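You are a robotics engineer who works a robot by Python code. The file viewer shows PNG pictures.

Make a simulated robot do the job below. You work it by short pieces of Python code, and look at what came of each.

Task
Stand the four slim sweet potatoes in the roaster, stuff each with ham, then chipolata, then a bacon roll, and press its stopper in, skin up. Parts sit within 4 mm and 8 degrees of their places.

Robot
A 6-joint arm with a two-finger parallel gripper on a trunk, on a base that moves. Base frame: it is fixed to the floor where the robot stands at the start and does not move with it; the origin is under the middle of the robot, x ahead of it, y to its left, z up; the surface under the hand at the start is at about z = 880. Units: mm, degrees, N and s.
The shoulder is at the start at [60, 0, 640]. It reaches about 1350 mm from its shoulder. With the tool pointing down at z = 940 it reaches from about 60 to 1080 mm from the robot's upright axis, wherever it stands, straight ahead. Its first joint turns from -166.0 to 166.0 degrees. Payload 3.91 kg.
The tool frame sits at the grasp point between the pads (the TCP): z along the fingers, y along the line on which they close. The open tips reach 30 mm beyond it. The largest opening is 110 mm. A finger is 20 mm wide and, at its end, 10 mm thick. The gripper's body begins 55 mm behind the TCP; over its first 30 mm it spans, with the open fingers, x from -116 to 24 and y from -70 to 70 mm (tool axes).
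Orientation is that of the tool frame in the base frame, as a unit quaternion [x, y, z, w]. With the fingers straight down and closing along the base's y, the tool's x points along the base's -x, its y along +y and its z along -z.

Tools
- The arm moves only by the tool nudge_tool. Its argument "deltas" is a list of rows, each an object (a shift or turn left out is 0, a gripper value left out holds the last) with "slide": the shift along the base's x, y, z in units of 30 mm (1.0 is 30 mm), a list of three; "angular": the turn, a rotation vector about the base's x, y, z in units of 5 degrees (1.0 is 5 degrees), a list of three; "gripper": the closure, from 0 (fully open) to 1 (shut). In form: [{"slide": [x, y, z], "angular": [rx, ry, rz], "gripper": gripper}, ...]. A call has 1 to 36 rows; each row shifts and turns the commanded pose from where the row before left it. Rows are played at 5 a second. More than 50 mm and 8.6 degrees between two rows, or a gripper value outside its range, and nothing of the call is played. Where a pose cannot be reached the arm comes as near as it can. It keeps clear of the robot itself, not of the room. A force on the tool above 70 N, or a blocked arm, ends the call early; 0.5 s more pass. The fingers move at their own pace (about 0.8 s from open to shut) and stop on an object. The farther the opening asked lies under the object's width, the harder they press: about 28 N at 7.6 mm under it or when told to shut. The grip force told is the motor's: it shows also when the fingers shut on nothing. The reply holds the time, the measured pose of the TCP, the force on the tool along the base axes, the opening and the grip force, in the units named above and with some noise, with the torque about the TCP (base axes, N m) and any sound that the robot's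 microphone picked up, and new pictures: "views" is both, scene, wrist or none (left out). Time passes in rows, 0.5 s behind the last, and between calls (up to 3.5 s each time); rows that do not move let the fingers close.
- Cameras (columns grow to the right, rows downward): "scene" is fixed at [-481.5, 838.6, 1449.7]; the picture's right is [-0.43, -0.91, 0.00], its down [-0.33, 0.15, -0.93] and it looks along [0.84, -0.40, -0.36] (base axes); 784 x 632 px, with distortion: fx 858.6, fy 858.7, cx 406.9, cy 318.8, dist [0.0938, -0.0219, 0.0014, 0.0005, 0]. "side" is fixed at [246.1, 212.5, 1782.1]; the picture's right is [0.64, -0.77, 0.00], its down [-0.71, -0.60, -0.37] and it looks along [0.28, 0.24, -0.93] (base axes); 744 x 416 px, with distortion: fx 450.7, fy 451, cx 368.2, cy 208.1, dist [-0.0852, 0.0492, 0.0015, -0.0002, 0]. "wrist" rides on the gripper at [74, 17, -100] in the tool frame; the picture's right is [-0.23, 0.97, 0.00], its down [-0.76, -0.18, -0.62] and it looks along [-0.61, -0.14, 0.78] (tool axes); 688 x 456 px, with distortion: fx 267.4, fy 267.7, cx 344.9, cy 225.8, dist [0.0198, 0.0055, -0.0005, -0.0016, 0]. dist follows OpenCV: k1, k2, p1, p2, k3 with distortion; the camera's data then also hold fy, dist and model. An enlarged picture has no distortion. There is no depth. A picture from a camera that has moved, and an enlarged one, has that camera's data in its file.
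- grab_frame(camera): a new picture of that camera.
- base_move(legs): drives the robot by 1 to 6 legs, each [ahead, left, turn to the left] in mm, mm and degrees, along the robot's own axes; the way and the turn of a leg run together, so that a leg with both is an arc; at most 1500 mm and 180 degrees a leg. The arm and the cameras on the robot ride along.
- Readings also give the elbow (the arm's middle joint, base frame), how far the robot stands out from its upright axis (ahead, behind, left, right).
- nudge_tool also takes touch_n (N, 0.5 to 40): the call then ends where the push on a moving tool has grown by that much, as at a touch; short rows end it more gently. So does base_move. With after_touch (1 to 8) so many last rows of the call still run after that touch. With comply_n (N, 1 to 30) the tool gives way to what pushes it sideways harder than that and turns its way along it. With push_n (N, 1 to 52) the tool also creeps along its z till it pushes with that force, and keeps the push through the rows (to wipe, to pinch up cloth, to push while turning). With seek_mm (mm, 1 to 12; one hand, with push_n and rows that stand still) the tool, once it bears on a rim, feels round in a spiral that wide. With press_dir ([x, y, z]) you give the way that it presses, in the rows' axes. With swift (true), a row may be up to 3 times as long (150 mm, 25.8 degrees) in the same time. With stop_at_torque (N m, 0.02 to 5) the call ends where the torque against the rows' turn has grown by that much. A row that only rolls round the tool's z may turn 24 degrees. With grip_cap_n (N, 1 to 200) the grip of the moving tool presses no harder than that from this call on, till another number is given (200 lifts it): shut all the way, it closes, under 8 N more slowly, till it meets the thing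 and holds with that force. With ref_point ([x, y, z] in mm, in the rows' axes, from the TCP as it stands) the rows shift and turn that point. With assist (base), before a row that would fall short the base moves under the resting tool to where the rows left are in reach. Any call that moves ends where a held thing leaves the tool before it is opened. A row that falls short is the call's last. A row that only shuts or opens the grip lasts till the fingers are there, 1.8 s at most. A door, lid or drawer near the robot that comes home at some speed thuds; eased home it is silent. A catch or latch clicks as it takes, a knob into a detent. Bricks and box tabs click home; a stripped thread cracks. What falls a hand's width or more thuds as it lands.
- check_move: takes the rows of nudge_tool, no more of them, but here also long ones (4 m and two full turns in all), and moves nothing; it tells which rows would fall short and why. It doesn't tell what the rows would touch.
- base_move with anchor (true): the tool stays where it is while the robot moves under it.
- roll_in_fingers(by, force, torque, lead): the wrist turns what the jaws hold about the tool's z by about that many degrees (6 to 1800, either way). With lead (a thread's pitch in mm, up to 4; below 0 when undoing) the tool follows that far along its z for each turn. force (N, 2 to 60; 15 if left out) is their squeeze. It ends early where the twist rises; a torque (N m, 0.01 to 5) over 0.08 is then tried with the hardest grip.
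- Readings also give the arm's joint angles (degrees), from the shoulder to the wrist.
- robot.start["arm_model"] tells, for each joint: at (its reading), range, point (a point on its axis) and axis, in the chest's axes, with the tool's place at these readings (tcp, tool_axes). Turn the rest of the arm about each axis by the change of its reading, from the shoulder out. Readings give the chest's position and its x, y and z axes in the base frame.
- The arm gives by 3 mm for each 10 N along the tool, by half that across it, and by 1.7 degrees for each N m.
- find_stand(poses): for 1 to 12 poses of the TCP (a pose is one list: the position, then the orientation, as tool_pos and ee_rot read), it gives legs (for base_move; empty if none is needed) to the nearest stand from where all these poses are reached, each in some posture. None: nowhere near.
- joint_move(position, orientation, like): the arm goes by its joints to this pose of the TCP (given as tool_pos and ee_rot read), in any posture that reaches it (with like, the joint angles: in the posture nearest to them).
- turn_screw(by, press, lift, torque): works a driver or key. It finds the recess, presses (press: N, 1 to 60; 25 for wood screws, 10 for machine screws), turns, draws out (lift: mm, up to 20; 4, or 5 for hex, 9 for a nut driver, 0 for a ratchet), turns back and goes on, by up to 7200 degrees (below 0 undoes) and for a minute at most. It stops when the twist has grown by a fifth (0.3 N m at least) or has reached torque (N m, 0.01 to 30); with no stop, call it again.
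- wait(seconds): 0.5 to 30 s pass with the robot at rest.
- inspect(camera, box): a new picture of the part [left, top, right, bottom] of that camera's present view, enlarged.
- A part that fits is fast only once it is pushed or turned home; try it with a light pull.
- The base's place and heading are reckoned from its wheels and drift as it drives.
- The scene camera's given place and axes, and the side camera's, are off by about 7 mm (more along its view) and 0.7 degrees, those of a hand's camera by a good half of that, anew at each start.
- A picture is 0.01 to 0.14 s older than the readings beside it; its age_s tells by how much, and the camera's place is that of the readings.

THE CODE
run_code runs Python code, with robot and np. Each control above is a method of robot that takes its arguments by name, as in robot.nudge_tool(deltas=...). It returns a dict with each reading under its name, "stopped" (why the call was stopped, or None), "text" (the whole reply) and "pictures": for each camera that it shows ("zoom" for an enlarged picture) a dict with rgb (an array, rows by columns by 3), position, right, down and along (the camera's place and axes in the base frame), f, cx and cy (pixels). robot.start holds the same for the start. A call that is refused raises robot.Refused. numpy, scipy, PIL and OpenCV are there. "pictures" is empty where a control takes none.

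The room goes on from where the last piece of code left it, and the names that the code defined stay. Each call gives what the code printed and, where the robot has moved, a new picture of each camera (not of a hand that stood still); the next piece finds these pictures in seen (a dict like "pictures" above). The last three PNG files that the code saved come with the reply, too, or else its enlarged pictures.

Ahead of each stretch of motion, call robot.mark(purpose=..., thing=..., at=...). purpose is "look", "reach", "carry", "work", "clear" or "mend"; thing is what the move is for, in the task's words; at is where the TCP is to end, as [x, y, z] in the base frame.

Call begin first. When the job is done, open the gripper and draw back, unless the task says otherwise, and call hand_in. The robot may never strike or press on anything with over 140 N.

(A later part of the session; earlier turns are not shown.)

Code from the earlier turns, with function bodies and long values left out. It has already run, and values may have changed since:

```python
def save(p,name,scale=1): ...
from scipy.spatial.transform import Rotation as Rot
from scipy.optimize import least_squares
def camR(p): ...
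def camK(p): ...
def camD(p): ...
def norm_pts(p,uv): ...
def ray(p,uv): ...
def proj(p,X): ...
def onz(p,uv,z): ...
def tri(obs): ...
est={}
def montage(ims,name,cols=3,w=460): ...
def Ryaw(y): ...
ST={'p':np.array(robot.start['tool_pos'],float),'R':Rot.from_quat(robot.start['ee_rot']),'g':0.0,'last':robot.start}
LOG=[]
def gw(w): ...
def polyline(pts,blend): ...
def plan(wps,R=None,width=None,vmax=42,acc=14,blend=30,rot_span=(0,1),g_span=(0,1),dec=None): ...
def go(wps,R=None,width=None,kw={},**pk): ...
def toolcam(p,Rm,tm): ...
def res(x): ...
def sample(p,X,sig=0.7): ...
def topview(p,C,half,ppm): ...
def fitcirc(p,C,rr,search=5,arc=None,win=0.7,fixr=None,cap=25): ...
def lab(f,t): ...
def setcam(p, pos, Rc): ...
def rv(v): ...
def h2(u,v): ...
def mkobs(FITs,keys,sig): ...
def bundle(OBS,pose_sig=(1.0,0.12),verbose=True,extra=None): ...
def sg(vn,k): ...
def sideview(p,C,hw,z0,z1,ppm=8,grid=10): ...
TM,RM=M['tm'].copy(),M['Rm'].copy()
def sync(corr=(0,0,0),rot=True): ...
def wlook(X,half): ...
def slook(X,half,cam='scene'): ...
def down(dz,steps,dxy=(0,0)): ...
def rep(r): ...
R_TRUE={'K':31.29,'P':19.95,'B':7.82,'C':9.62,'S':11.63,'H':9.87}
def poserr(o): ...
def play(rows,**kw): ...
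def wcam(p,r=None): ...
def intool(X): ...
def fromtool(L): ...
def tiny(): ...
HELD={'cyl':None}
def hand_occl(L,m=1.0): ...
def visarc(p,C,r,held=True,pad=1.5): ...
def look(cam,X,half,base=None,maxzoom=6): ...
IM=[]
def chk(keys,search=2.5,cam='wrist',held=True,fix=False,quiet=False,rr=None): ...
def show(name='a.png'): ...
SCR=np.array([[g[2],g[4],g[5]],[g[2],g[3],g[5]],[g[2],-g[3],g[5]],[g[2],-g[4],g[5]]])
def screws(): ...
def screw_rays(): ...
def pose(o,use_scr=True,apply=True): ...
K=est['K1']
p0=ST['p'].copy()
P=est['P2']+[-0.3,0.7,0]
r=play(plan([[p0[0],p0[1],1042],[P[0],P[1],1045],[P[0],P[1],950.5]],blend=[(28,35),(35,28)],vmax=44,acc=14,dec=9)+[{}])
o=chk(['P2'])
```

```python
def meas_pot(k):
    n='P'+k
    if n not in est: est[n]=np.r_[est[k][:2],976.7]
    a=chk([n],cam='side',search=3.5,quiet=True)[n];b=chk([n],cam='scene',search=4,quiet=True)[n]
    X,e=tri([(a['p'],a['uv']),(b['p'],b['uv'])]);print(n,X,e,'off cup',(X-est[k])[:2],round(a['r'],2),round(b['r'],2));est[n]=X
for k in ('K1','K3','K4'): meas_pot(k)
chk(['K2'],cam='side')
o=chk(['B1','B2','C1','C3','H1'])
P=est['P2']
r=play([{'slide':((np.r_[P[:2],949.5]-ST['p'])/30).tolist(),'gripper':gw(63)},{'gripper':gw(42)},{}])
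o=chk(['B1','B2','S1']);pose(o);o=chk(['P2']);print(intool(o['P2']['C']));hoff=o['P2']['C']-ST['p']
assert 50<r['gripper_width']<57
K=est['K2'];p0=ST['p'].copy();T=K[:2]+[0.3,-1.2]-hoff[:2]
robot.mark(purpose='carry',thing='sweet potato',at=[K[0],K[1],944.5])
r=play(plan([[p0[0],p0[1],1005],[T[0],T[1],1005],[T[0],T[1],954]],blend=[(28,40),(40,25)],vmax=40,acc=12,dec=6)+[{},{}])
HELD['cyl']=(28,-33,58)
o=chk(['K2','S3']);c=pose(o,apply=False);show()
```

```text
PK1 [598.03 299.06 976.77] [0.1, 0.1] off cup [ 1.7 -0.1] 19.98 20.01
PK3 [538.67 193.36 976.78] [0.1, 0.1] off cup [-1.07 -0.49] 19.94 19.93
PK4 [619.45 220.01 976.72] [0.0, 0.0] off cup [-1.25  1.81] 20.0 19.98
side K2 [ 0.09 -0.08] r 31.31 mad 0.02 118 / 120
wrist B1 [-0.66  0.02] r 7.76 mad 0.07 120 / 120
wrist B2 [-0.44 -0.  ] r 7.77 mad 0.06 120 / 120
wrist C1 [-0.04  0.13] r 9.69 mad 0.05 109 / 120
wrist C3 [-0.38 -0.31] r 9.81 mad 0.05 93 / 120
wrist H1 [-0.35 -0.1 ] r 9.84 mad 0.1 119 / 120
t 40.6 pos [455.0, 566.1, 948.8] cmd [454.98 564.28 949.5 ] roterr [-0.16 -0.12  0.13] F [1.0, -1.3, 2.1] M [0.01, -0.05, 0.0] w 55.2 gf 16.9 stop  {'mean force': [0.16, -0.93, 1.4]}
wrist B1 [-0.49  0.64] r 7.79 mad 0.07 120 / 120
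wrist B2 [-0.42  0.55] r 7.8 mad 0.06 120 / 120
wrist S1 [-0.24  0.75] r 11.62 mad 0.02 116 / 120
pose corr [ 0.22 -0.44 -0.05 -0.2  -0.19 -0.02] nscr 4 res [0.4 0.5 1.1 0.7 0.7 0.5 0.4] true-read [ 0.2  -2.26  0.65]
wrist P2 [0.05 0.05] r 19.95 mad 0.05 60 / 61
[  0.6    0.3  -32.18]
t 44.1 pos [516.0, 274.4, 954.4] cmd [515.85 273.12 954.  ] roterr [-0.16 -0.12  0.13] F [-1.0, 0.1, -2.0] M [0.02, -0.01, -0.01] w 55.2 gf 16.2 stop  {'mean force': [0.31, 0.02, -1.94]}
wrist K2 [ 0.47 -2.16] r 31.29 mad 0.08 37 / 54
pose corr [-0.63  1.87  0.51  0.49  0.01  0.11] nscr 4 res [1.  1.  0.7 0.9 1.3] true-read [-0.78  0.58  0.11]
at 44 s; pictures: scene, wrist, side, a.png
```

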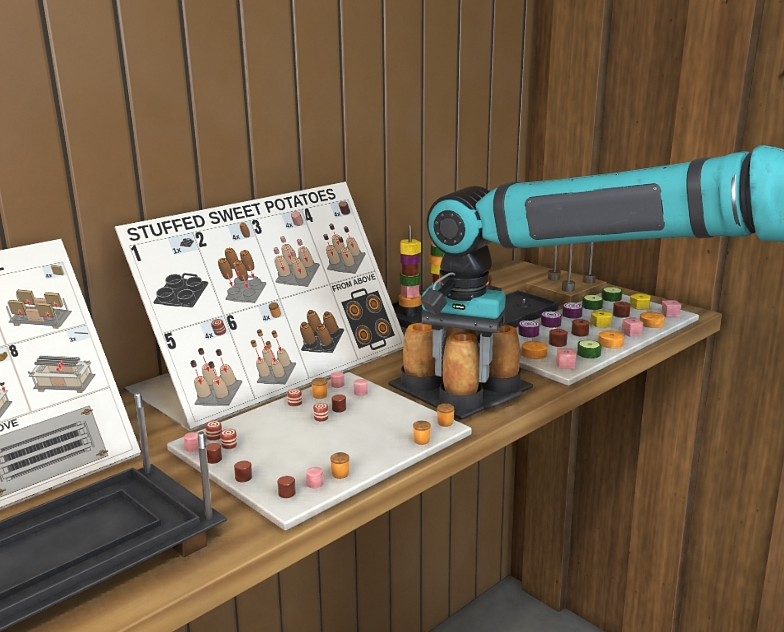

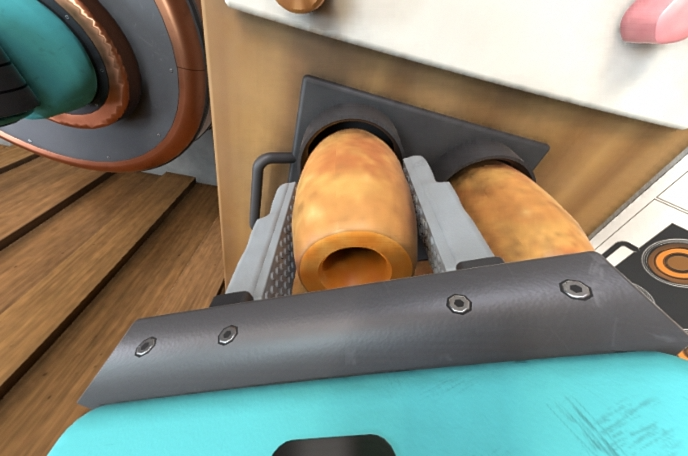

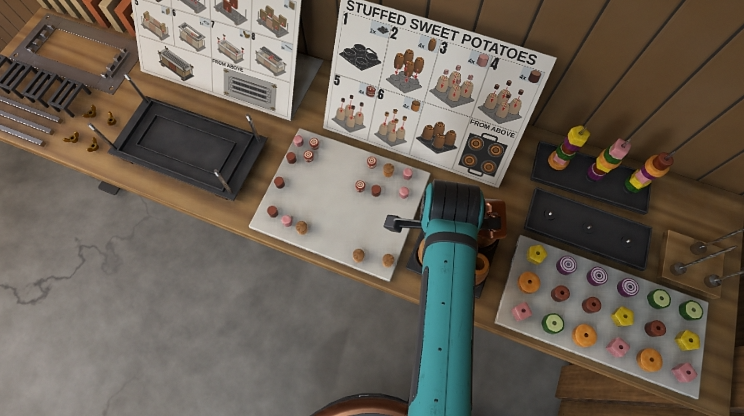

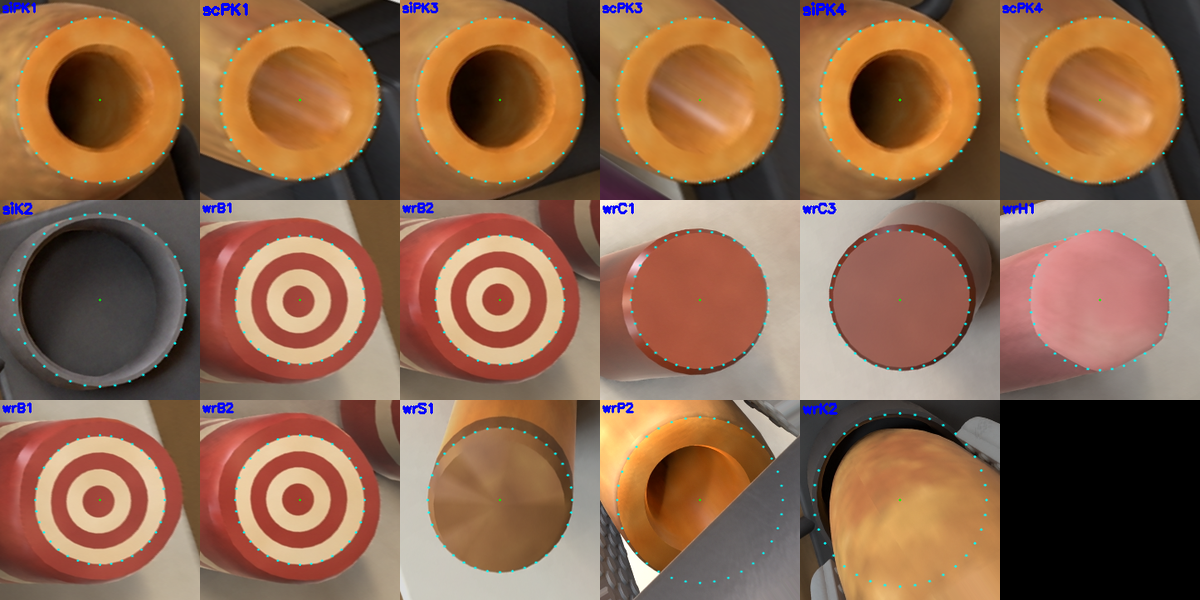

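```python
ST['p']=ST['p']+c[:3]
r=play(down(0,[3.5,3,2.2,1.6,1.2,1],(0.3,-0.6)),touch_n=4)
o=chk(['K2']);pose(o)
RAD={'H':10.6,'C':10.3,'B':10.6,'S':11.7}
sheetO=np.array([740.6,253.2,886.]);sheetU=np.array([881.9,301.5,1145.6])-sheetO;sheetV=np.array([-0.3255,0.9455,0])*425
SH=np.array([sheetO+a*sheetU+b*sheetV for a in np.linspace(0,1,50) for b in np.linspace(0,1,70)])
POST=np.array([[x,y,z] for x,y in ((474.4,727.1),(352.4,684.2)) for z in np.arange(890,1014,4)])
POT=np.array([np.r_[est[k][:2]+rr*np.array([np.cos(a),np.sin(a)]),z] for k in('K1','K2','K3','K4') for a in np.linspace(0,6.3,24) for rr,z in((21,977),(27,955),(29,930),(32,909))])
def boxd(L,lo,hi): return np.linalg.norm(np.maximum(np.maximum(np.array(lo)-L,L-np.array(hi)),0),axis=1)
def clear(k,yaw,rest,w=32,z=931):
    R=Ryaw(yaw).as_matrix();t=np.r_[est[k][:2],z];fc=99
    for j in rest:
        if j==k: continue
        L=(est[j]-t)@R;L=np.array([[L[0],abs(L[1]),0]]);fc=min(fc,boxd(L,[-10,0,-1],[10,w/2+10.5,1])[0]-RAD[j[0]])
    out=[fc]
    for P,m in ((SH,0),(POST,5),(POT,0)):
        L=(P-t)@R;out.append(min(boxd(L,[-116,-50,-150],[0,50,-55]).min(),boxd(L,[-24,-57,-150],[24,57,-55]).min(),boxd(L,[55,-5,-135],[105,42,-85]).min(),boxd(L,[-10,-w/2-16,-55],[10,w/2+16,30]).min(),boxd(L,[-65,-65,-280],[65,65,-130]).min())-m)
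    return out
ORDER=['H4','H3','H2','H1','C4','C3','C2','C1','B4','B3','B2','B1','S3','S2','S4','S1']
Y=[-90,-75,-60,-45,-30,-15,0,15,30]
print('   ',Y)
for i,k in enumerate(ORDER):
    print(k,' | '.join('%d %d'%(c[0],min(c[1:])) for c in [clear(k,y,ORDER[i:],34 if k[0]=='S' else 32,938 if k[0]=='S' else 931) for y in Y]))
show()
```

```text
t 46.0 pos [516.4, 273.2, 944.8] cmd [515.52 274.38 944.8 ] roterr [-0.16 -0.12  0.13] F [-0.1, 0.2, -2.1] M [-0.01, 0.0, -0.01] w 55.2 gf 16.5 stop stopped in row 6: the force on the tool changed by as much as was aske {}
wrist K2 [ 1.35 -0.62] r 31.29 mad 0.11 34 / 49
pose corr [-1.63  0.89  0.94  0.14  0.04  0.04] nscr 4 res [0.5 0.8 0.5 0.5 0.7] true-read [-2.51  2.07  0.94]
    [-90, -75, -60, -45, -30, -15, 0, 15, 30]
H4 7 9 | 7 9 | 8 9 | 6 9 | 7 18 | 13 21 | 19 20 | 20 24 | 22 22
H3 14 9 | 18 9 | 20 19 | 19 7 | 15 0 | 9 0 | 3 0 | 2 0 | 4 0
H2 14 36 | 15 29 | 13 24 | 8 28 | 2 53 | -2 71 | -1 73 | -1 77 | -2 72
H1 6 33 | 7 32 | 7 15 | 6 1 | 8 1 | 4 0 | -1 0 | -1 0 | 0 0
C4 11 16 | 14 21 | 13 16 | 12 16 | 7 41 | 1 36 | -3 35 | -2 40 | -2 37
C3 29 20 | 29 1 | 30 1 | 29 3 | 29 23 | 32 37 | 35 36 | 35 40 | 34 37
C2 25 1 | 26 15 | 25 34 | 25 8 | 27 1 | 33 1 | 39 15 | 43 35 | 42 18
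C1 6 15 | 12 1 | 16 1 | 17 1 | 16 13 | 13 22 | 7 20 | 1 24 | 0 22
B4 23 47 | 25 54 | 24 49 | 24 46 | 27 47 | 33 38 | 39 37 | 38 43 | 33 39
B3 19 20 | 19 21 | 17 21 | 12 9 | 5 0 | 2 0 | 3 0 | 3 0 | 1 0
B2 -5 42 | -4 18 | -4 12 | -5 6 | 0 22 | 6 15 | 10 13 | 12 21 | 12 15
B1 99 22 | 99 23 | 99 22 | 99 10 | 99 0 | 99 0 | 99 0 | 99 0 | 99 0
S3 30 16 | 35 16 | 37 16 | 35 16 | 29 16 | 23 16 | 19 16 | 18 16 | 20 16
S2 99 25 | 99 16 | 99 16 | 97 17 | 93 16 | 90 20 | 90 42 | 91 61 | 90 65
S4 99 28 | 99 21 | 99 29 | 99 18 | 99 3 | 99 0 | 99 0 | 99 0 | 99 0
S1 99 71 | 99 67 | 99 60 | 99 63 | 99 83 | 99 103 | 99 110 | 99 114 | 99 107
at 46 s; pictures: scene, wrist, side, a.png
```

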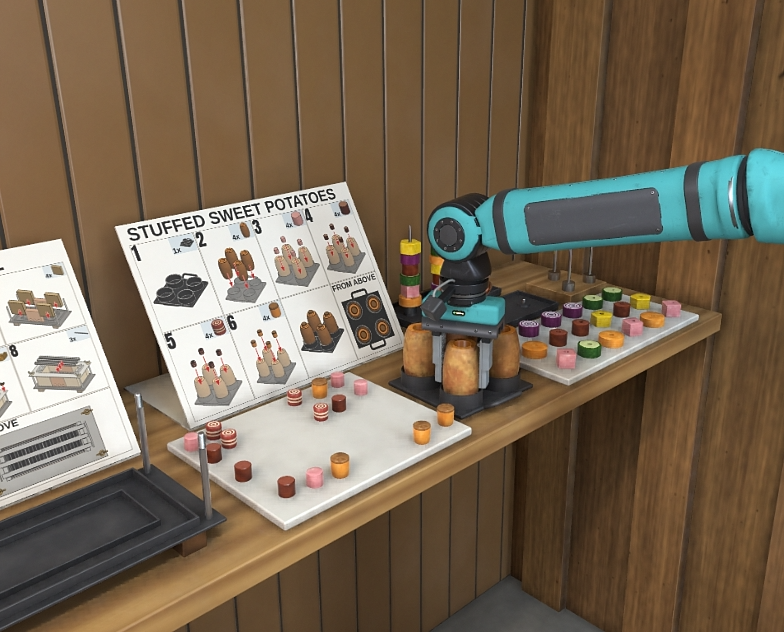

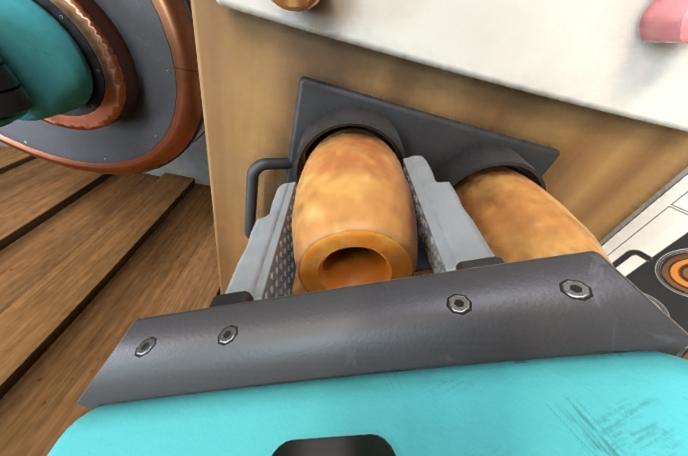

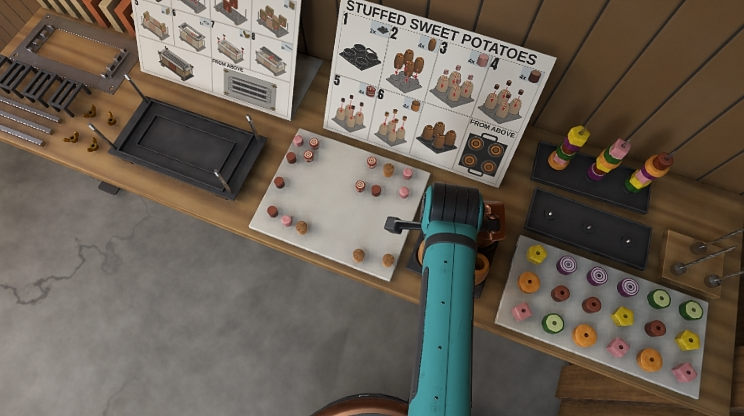

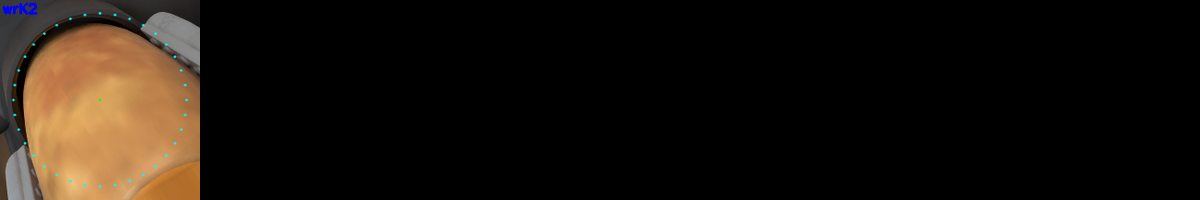

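```python
ST['p']=np.array([515.0,274.6,945.0]);HELD['cyl']=None
p0=ST['p'].copy();P=est['H3']+[0,1,0]
robot.mark(purpose='clear',thing='sweet potato',at=[p0[0],p0[1],1025])
r=play([{'gripper':gw(66)}])
robot.mark(purpose='reach',thing='ham',at=[P[0],P[1],931])
r=play(plan([[p0[0],p0[1],1042],[P[0],P[1],1042],[P[0],P[1],932.5]],Ryaw(-62),33,blend=[(28,35),(30,30)],vmax=40,acc=14,dec=8,rot_span=(.22,.7),g_span=(.33,1))+[{}])
o=chk(['H3','H4','S4','B3','B4','C4'],search=3);pose(o);print(intool(est['H3']))
chk(['K2'],cam='side');meas_pot('K2');show()
```

```text
t 46.6 pos [516.6, 273.3, 944.6] cmd [515.  274.6 945. ] roterr [-0.16 -0.12  0.13] F [-0.3, -0.3, -0.2] M [0.01, 0.03, -0.03] w 66.3 gf 0.1 stop  {'mean force': [0.02, 0.01, -0.35]}
t 49.9 pos [635.0, 423.7, 930.0] cmd [632.59 424.55 932.5 ] roterr [-0.26  0.02  0.25] F [0.1, -0.8, 0.5] M [0.05, -0.01, -0.02] w 32.5 gf 0.0 stop  {}
wrist H3 [-0.73  0.37] r 10.04 mad 0.16 118 / 120
wrist H4 [-1.19  0.11] r 10.11 mad 0.13 78 / 78
wrist S4 [-0.73  1.25] r 12.0 mad 0.06 119 / 120
wrist B4 [-1.18 -0.81] r 7.82 mad 0.09 32 / 33
wrist C4 [-2.26  1.07] r 9.92 mad 0.05 111 / 120
pose corr [ 0.86 -1.4  -1.85  0.01 -0.01 -0.13] nscr 4 res [ 0.7  0.8  2.5 16.5  3.6  1.2  0.8  0.7  1.2] true-read [-1.55 -0.55  0.65]
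[ 0.75 -0.57 20.34]
side K2 [ 2.37 -0.56] r 31.19 mad 0.16 81 / 120
PK2 [512.82 276.64 978.58] [0.6, 0.6] off cup [-2.56  1.84] 20.62 19.96
at 50 s; pictures: scene, wrist, side, a.png
```

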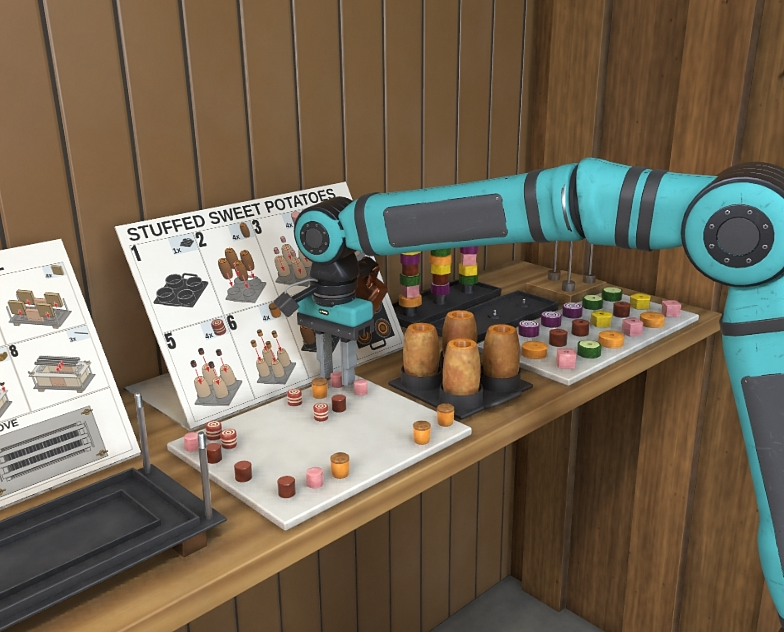

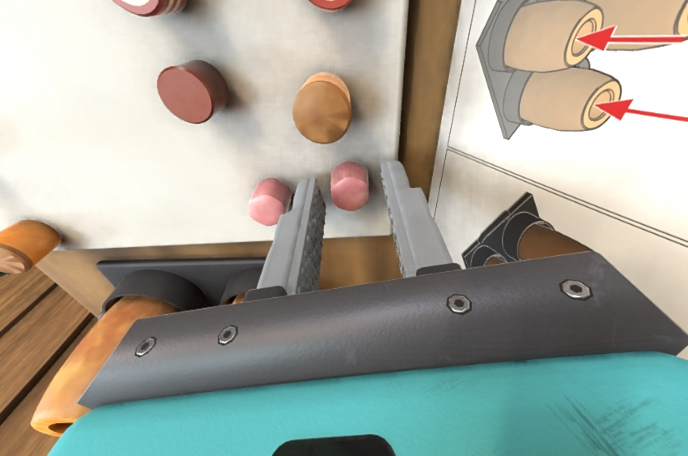

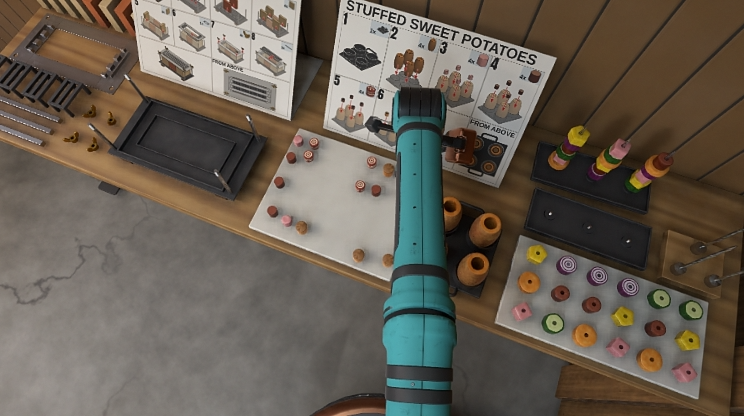

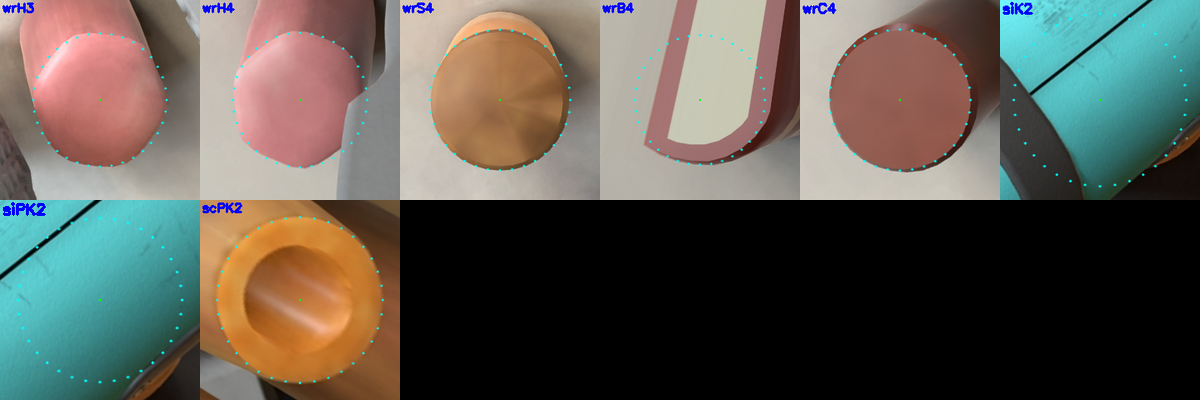

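```python
est['PK2']=np.r_[est['K2'][:2],976.75];est['PK2']=chk(['PK2'],cam='scene',search=3)['PK2']['C']
def inhand(k,zt):
    n=k[0]+'h';est[n]=fromtool([0,0,zt]);p=wlook(est[n],18);r0=R_TRUE[k[0]]
    f=fitcirc(p,est[n],(r0-.25,r0+.25),search=3,cap=12,win=0.5);IM.append(lab(f,'hand'+k));L=intool(f['C']);print('in hand',L,'r',round(f['r'],2),round(f['mad'],2),f['n']);return L
def grip(k,cap=12,tol=1.0):
    zt=931. if k[0]!='S' else 938.
    d=np.r_[est[k][:2],zt]-ST['p'];rows=[]
    if np.linalg.norm(d[:2])>tol or abs(d[2])>1.0: rows.append({'slide':(d/30).tolist(),'gripper':gw(2*RAD[k[0]]+6)})
    r=play(rows+[{'gripper':gw(12.5)},{}],grip_cap_n=cap)
    assert 16<r['gripper_width']<25,r['gripper_width']
    HELD.update(k=k,zt=ST['p'][2]-est[k][2],zb=ST['p'][2]-891.6);HELD['cyl']=(RAD[k[0]]+1,HELD['zt']-1,HELD['zb']+1)
    HELD['L']=inhand(k,HELD['zt'])
def carry(pk,yaw=None,gap=5,bias=(0,-1.2,-0.5),top=1052):
    k=HELD['k'];p0=ST['p'].copy();R=Ryaw(yaw) if yaw is not None else None
    off=((R or ST['R']).as_matrix()@np.r_[HELD['L'][:2],0])
    T=est[pk]+[0,0,HELD['zb']+gap]-off+bias
    robot.mark(purpose='carry',thing=NAME[k[0]],at=[round(float(v),1) for v in est[pk]+[0,0,31.5]])
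    return play(plan([[p0[0],p0[1],top],[T[0],T[1],top],T],R,blend=[(70,50),(45,25)],vmax=44,acc=13,dec=7,rot_span=(.25,.9))+[{},{}])
NAME={'H':'ham','C':'chipolata','B':'bacon roll','S':'stopper'}
PKS=['PK1','PK2','PK3','PK4']
grip('H3')
carry('PK4')
HELD['L']=inhand('H3',HELD['zt'])
o=chk(PKS,search=3);pose(o);print('bore in tool',intool(est['PK4']))
show();save(wlook(est['PK4']+[0,0,8],30),'b.png');save(slook(est['PK4']+[0,0,8],30),'c.png')
```

```text
scene PK2 [ 0.55 -0.6 ] r 19.96 mad 0.09 112 / 120
t 51.0 pos [634.5, 423.8, 930.2] cmd [633.45 423.15 930.65] roterr [-0.16 -0.04  0.25] F [-0.5, -0.2, -0.1] M [0.02, -0.03, -0.01] w 20.1 gf 11.0 stop  {'mean force': [0.0, -0.16, -0.22]}
in hand [ 0.81 -0.12 20.34] r 9.95 0.13 114
t 54.1 pos [621.0, 218.7, 1021.5] cmd [ 619.94  218.16 1020.27] roterr [-0.2   0.12  0.25] F [0.5, -0.7, 0.9] M [0.02, -0.01, 0.0] w 20.1 gf 10.5 stop  {'mean force': [0.02, 0.13, 0.1]}
in hand [ 0.81 -0.13 20.34] r 9.94 0.09 112
wrist PK1 [-0.72 -0.72] r 19.95 mad 0.02 43 / 43
wrist PK2 [ 0.29 -0.04] r 19.95 mad 0.09 47 / 49
wrist PK3 [-0.18  0.39] r 19.77 mad 0.07 107 / 120
wrist PK4 [-1.   -0.37] r 19.95 mad 0.05 54 / 54
pose corr [ 0.96  0.84  1.43 -0.05  0.12  0.16] nscr 4 res [0.7 1.5 0.7 1.3 0.6 0.6 0.3 0.2] true-read [-0.1  0.3  0.2]
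bore in tool [ 1.58 -0.81 44.98]
at 54 s; pictures: scene, wrist, side, a.png, b.png, c.png
```

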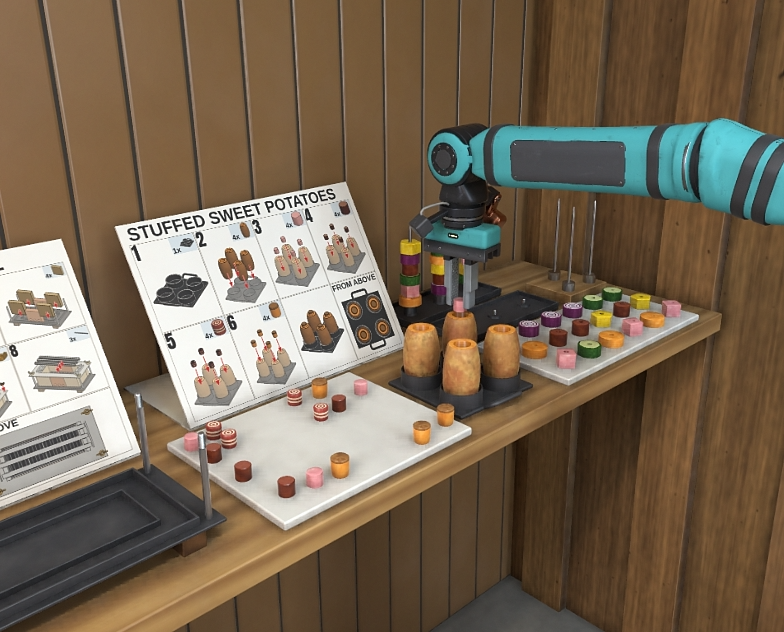

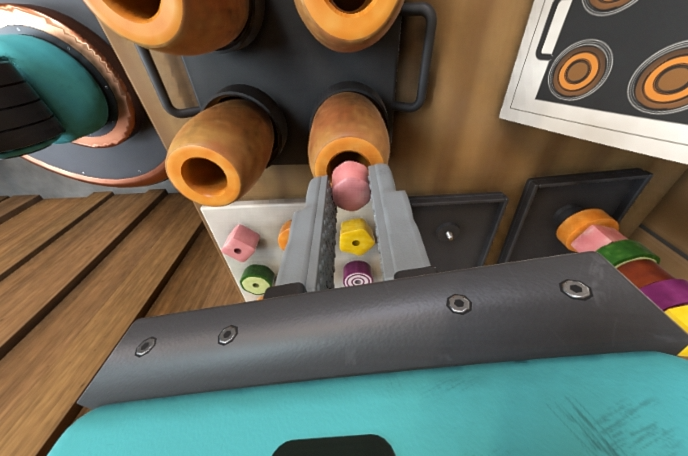

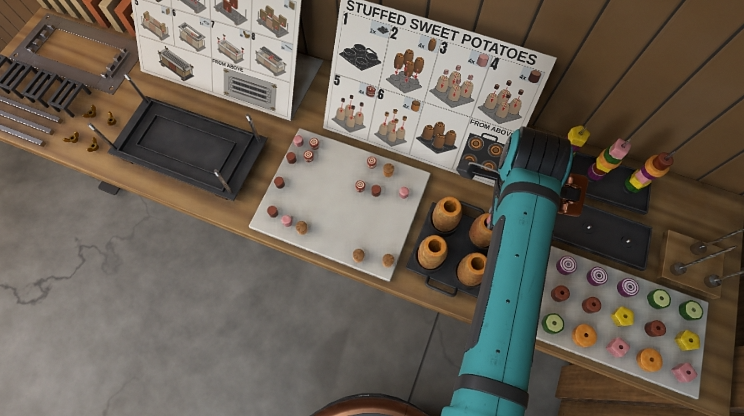

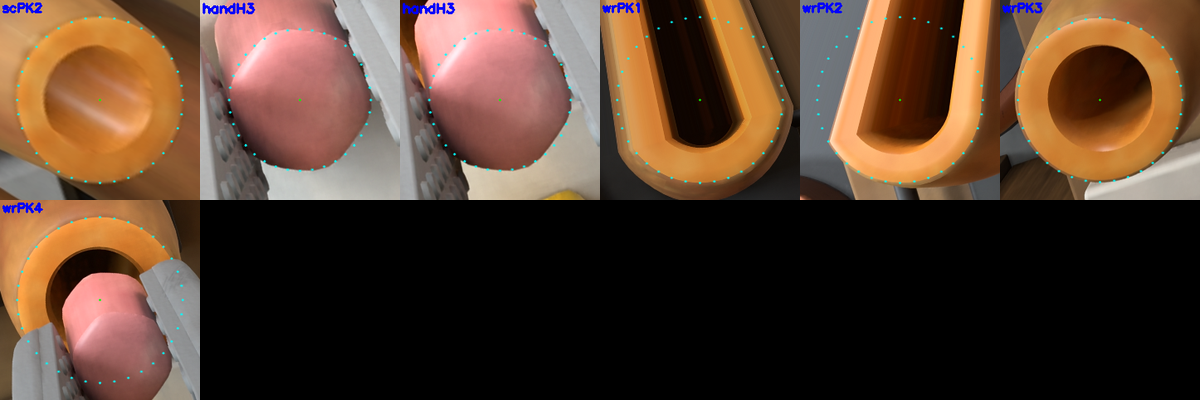

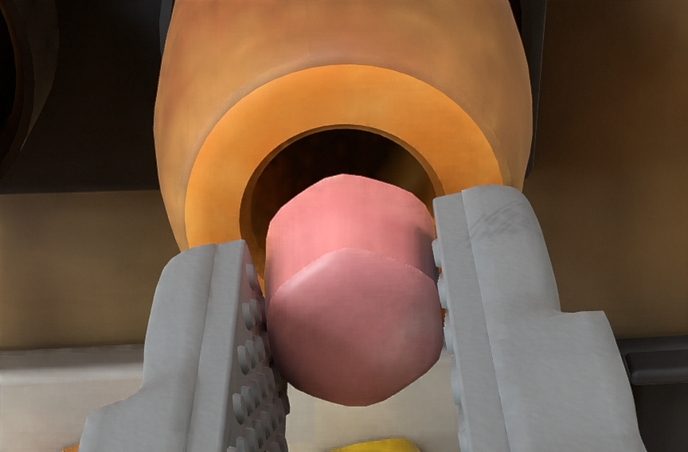

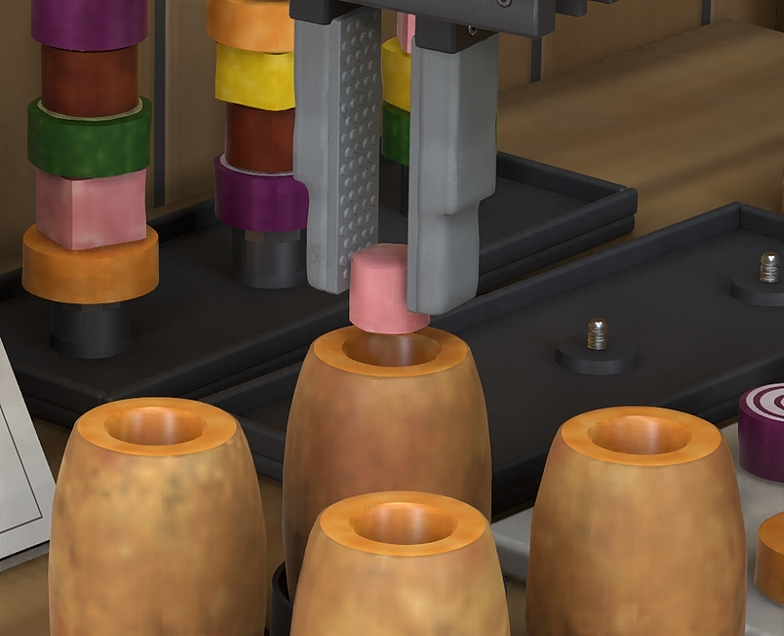

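```python
def enter(pk,tipgap=1.5,touch=4):
    B=intool(est[pk]);d=ST['R'].as_matrix()@np.r_[(B-HELD['L'])[:2],0];dz=B[2]-30-tipgap
    print('enter corr',d[:2],'dz',round(dz,2));assert np.linalg.norm(d)<4.5 and 5<dz<24
    fz=np.array([.14,.24,.27,.22,.13]);fx=np.array([.7,.3,0,0,0])
    return play([{'slide':[d[0]*b/30,d[1]*b/30,-dz*a/30]} for a,b in zip(fz,fx)],touch_n=touch)
r=enter('PK4')
o=chk(PKS,search=3);pose(o);print('bore in tool',intool(est['PK4']));inhand('H3',HELD['zt'])
show();save(wlook(est['PK4']+[0,0,5],30),'b.png');save(slook(est['PK4']+[0,0,8],30),'c.png')
```

```text
enter corr [-0.95  0.36] dz 13.48
t 55.6 pos [619.9, 218.8, 1006.5] cmd [ 619.95  219.36 1008.22] roterr [-0.2   0.12  0.25] F [0.7, -0.1, 0.1] M [0.01, 0.01, -0.03] w 20.1 gf 10.3 stop  {}
wrist PK1 [ 1.05 -0.01] r 19.95 mad 0.03 45 / 45
wrist PK2 [0.7  0.28] r 19.95 mad 0.06 47 / 51
wrist PK3 [ 0.49 -0.21] r 20.1 mad 0.05 104 / 120
wrist PK4 [ 0.8  -0.22] r 19.95 mad 0.03 40 / 40
pose corr [-0.73  0.08 -0.32 -0.02  0.02  0.15] nscr 4 res [0.4 0.6 0.6 0.1 0.4 0.3 0.3 0.3] true-read [-0.69  0.64  1.4 ]
bore in tool [ 0.4   0.48 31.18]
in hand [ 0.75 -0.16 20.34] r 9.97 0.11 113
at 56 s; pictures: scene, wrist, side, a.png, b.png, c.png
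```

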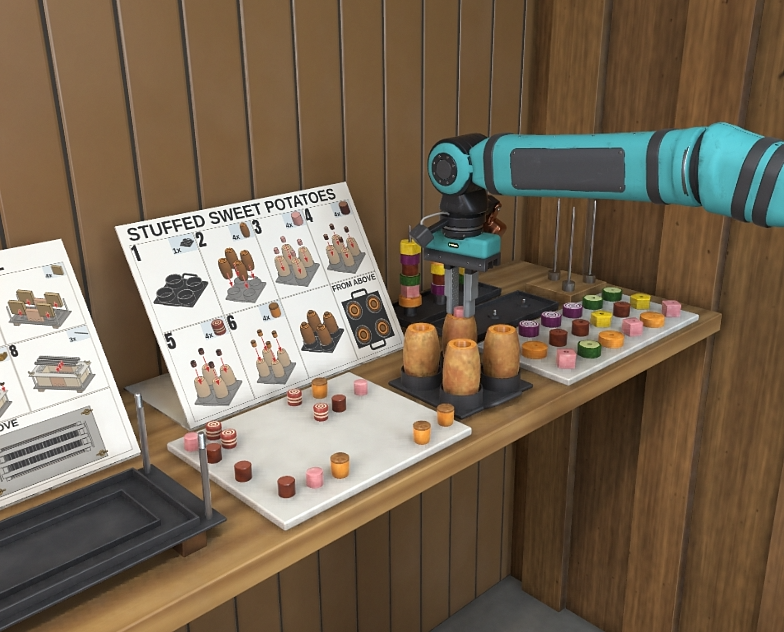

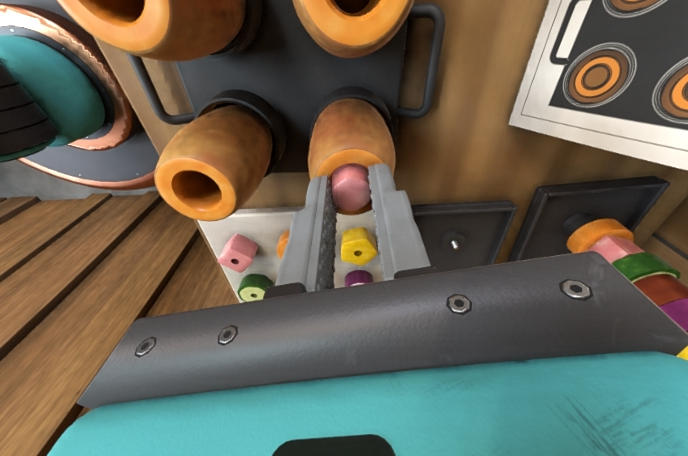

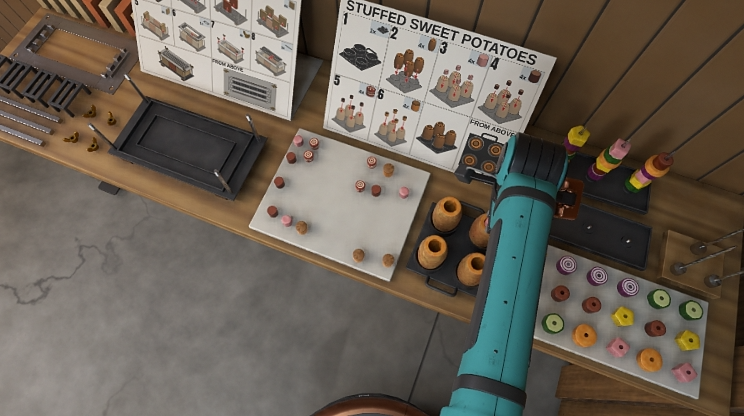

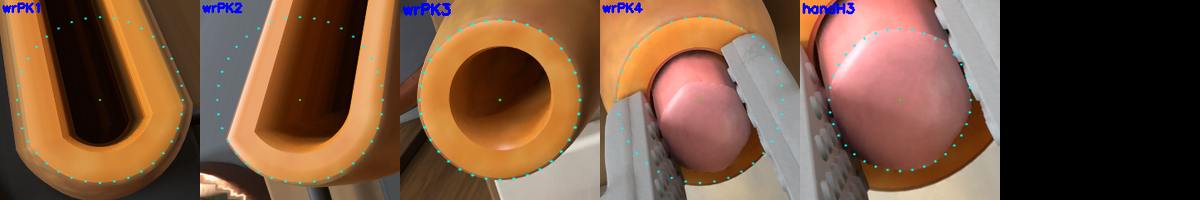

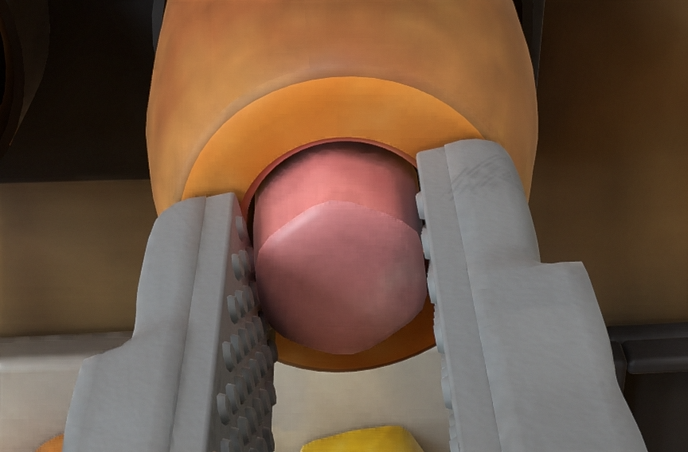

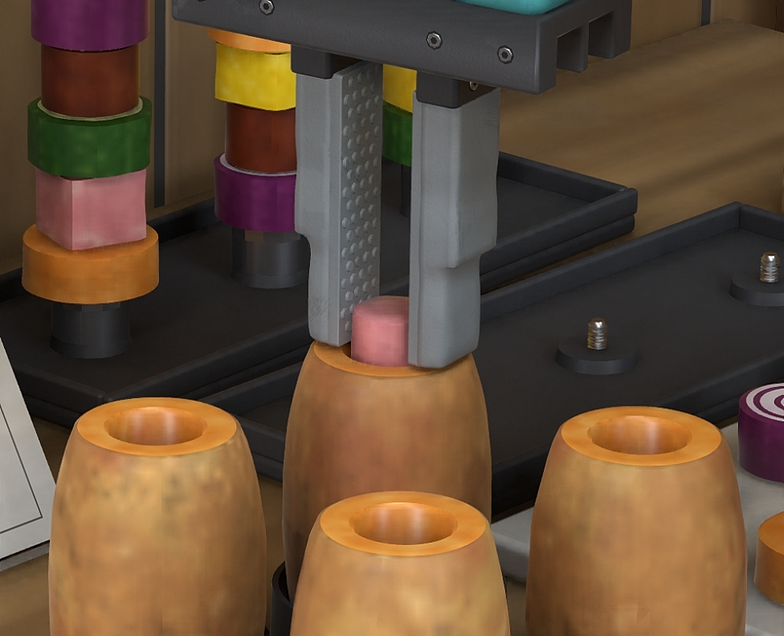

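```python
ST['R']=Rot.from_rotvec([-0.04,0.03,0.12],degrees=True)*ST['R']
def release(w=31):
    robot.mark(purpose='clear',thing=NAME[HELD['k'][0]],at=[round(float(v),1) for v in ST['p']+[0,0,20]])
    r=play([{'gripper':gw(w)}]);HELD['cyl']=None;GONE.add(HELD['k']);return r
GONE=set()
SMALL=[k for k in ORDER]
def near(k,n=4):
    c=[j for j in SMALL if j not in GONE];cam=fromtool([35,0,20])
    return sorted(c,key=lambda j:(j!=k,np.linalg.norm(est[j]-cam)))[:n]
def good(o): return {k:f for k,f in o.items() if f['n']>=(70 if k[0]!='P' else 34) and f['mad']<(0.17 if k[0]=='H' else 0.11)}
def reach(k,yaw,w=None,top=1045,bias=(-0.3,1.3,1.0)):
    p0=ST['p'].copy();z=931. if k[0]!='S' else 938.;T=np.r_[est[k][:2],z]
    robot.mark(purpose='reach',thing=NAME[k[0]],at=[round(float(v),1) for v in T]);T=T+bias
    r=play(plan([[p0[0],p0[1],top],[T[0],T[1],top],T],Ryaw(yaw),w,blend=[(25,35),(45,55)],vmax=44,acc=14,dec=8,rot_span=(.1,.68),g_span=(.2,1))+[{}])
    o=chk(near(k),search=3.2);pose(good(o));print(k,'in tool',intool(est[k]));return r
release()
pa=wlook(est['PK4']+[0,0,5],30)
reach('H4',-60)
show();save(pa,'b.png');save(slook(est['PK4'],30,'side'),'c.png')
```

```text
t 56.1 pos [619.7, 218.8, 1008.0] cmd [ 619.21  219.44 1007.9 ] roterr [-0.16  0.09  0.13] F [0.0, -1.0, -0.5] M [0.03, -0.02, 0.01] w 30.9 gf 0.1 stop  {'mean force': [0.22, -0.01, 0.06]}
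t 59.2 pos [591.9, 404.8, 930.6] cmd [592.1  403.63 932.  ] roterr [-0.06 -0.1   0.25] F [0.6, 0.0, 0.3] M [0.0, -0.02, -0.03] w 30.9 gf 0.1 stop  {}
wrist H4 [0.83 0.24] r 9.93 mad 0.12 115 / 120
wrist C4 [0.31 0.83] r 10.07 mad 0.07 111 / 120
wrist S4 [1.12 0.65] r 11.94 mad 0.1 117 / 120
pose corr [-0.46 -0.91 -1.12 -0.01  0.02  0.09] nscr 4 res [0.4 0.8 0.7 0.4 0.3 0.4 0.7] true-read [-0.26 -2.08  0.28]
H4 in tool [-0.72  0.46 20.58]
at 59 s; pictures: scene, wrist, side, a.png, b.png, c.png
```

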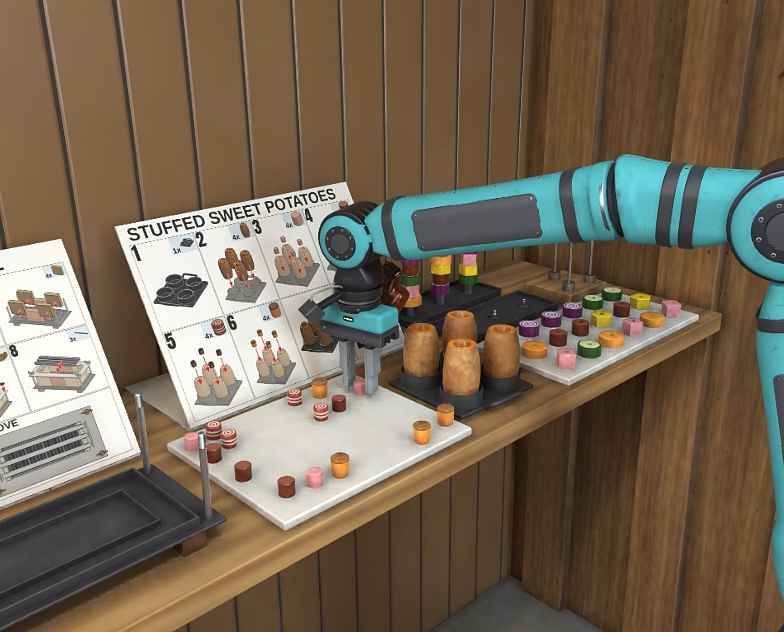

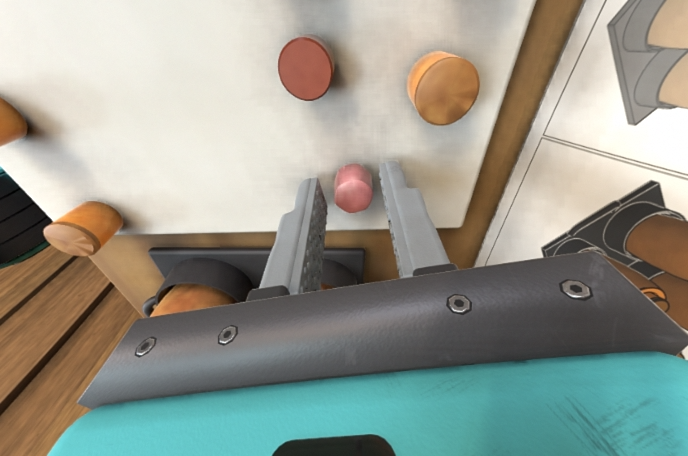

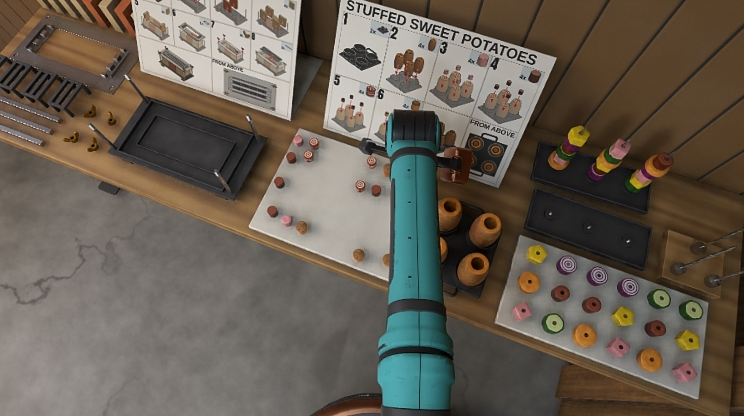

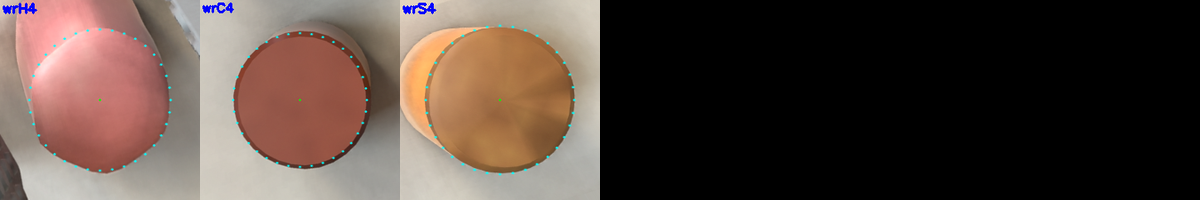

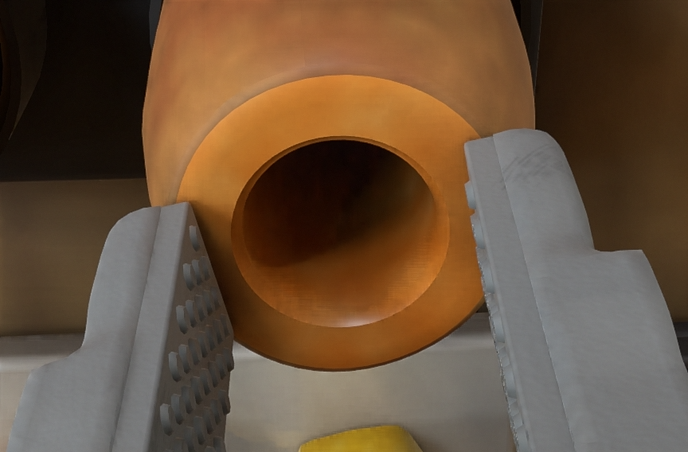

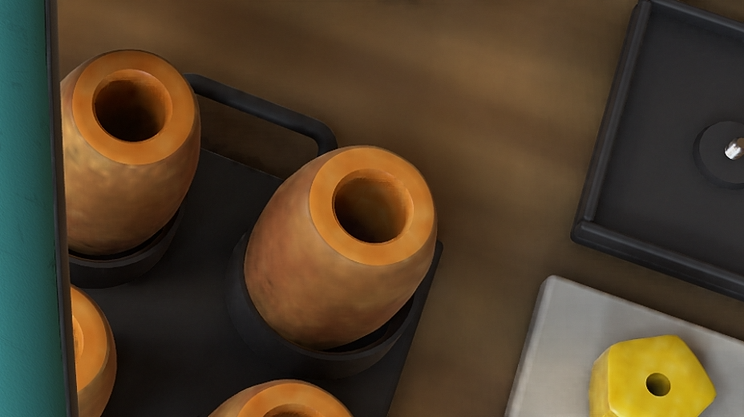

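```python
def stuff(k,pk,yaw=None):
    grip(k);carry(pk,yaw)
    L=inhand(k,HELD['zt']);assert np.linalg.norm(L-HELD['L'])<1.2;HELD['L']=L
    o=chk(PKS,search=3.2);g_=good(o);assert pk in g_;pose(g_)
    f=chk([pk],search=1.5)[pk];assert np.linalg.norm(f['C']-est[pk])<1.0
    r=enter(pk);assert not r['stopped']
    release()
    o=chk([pk],search=3);pose(good(o));return wlook(est[pk]+[0,0,5],30)
pa=stuff('H4','PK1')
reach('H2',-62)
for k in ('K1','K2','K3','K4'): meas_pot(k)
show();save(pa,'b.png');save(slook((est['PK1']+est['PK3'])/2,30,'side'),'c.png')
```

```text
t 60.4 pos [593.7, 404.5, 930.6] cmd [591.64 402.72 930.88] roterr [-0.16 -0.04  0.25] F [0.3, 0.5, 1.9] M [0.0, 0.0, -0.04] w 20.1 gf 10.5 stop  {'mean force': [-0.21, -0.27, 0.42]}
in hand [-0.87  0.15 20.58] r 9.81 0.12 108
t 62.9 pos [597.6, 300.4, 1022.0] cmd [ 597.46  298.55 1020.55] roterr [-0.16 -0.04  0.25] F [-0.8, 0.5, 0.5] M [-0.03, -0.02, 0.0] w 20.1 gf 10.0 stop  {'mean force': [-0.16, 0.04, -0.37]}
in hand [-0.88  0.17 20.58] r 9.81 0.09 107
wrist PK1 [ 0.26 -0.67] r 19.95 mad 0.05 51 / 51
wrist PK2 [0.41 0.06] r 19.85 mad 0.03 115 / 120
wrist PK3 [0.23 0.94] r 19.75 mad 0.09 115 / 120
wrist PK4 [-0.45  0.07] r 19.95 mad 0.02 37 / 38
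pose corr [-0.18  0.96  0.78 -0.14  0.05  0.19] nscr 4 res [1.2 0.5 0.8 0.5 0.1 0.1 0.1 0.1] true-read [-0.32 -0.9  -0.67]
wrist PK1 [0.18 0.02] r 19.95 mad 0.04 49 / 49
enter corr [0.16 0.23] dz 13.07
t 64.3 pos [599.3, 299.6, 1009.4] cmd [ 597.44  299.74 1008.27] roterr [-0.16 -0.04  0.25] F [-0.2, -0.2, -0.4] M [-0.02, -0.01, 0.0] w 20.1 gf 10.8 stop  {}
t 65.1 pos [599.5, 299.9, 1009.4] cmd [ 597.44  299.74 1008.27] roterr [ 0.14 -0.21  0.41] F [-0.3, -0.5, 0.5] M [-0.02, 0.0, 0.01] w 30.8 gf 0.1 stop  {'mean force': [0.2, 0.03, -0.5]}
wrist PK1 [-0.47  0.61] r 19.95 mad 0.08 64 / 66
pose corr [ 0.38 -0.68  0.16  0.11 -0.04  0.04] nscr 4 res [0.5 0.3 0.1 0.4 0.5] true-read [-1.68 -0.84 -0.97]
t 68.5 pos [386.1, 550.3, 931.4] cmd [385.94 550.57 932.  ] roterr [ 0.26 -0.02  0.25] F [0.3, -0.3, -0.4] M [0.0, -0.02, 0.03] w 30.8 gf 0.1 stop  {}
wrist H2 [-0.56  1.26] r 9.88 mad 0.13 116 / 120
wrist C3 [-0.9   1.32] r 10.24 mad 0.02 118 / 120
wrist S1 [-0.95  1.43] r 11.63 mad 0.02 103 / 105
wrist C2 [-1.23  0.82] r 10.26 mad 0.03 120 / 120
pose corr [ 0.76 -1.18  0.4   0.17 -0.06  0.1 ] nscr 4 res [1.  0.6 0.1 1.1 0.5 0.3 0.7 0.8] true-read [ 0.6  -0.91  1.  ]
H2 in tool [ 0.1  -0.46 22.09]
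PK1 [597.99 299.06 976.78] [0.0, 0.0] off cup [ 1.66 -0.1 ] 19.98 20.02
PK2 [515.91 274.22 976.77] [0.0, 0.0] off cup [ 0.54 -0.58] 19.94 19.95
PK3 [538.6  193.36 976.8 ] [0.0, 0.0] off cup [-1.13 -0.49] 19.92 19.91
PK4 [619.44 220.01 976.73] [0.0, 0.0] off cup [-1.26  1.81] 20.0 19.98
at 69 s; pictures: scene, wrist, side, a.png, b.png, c.png
```

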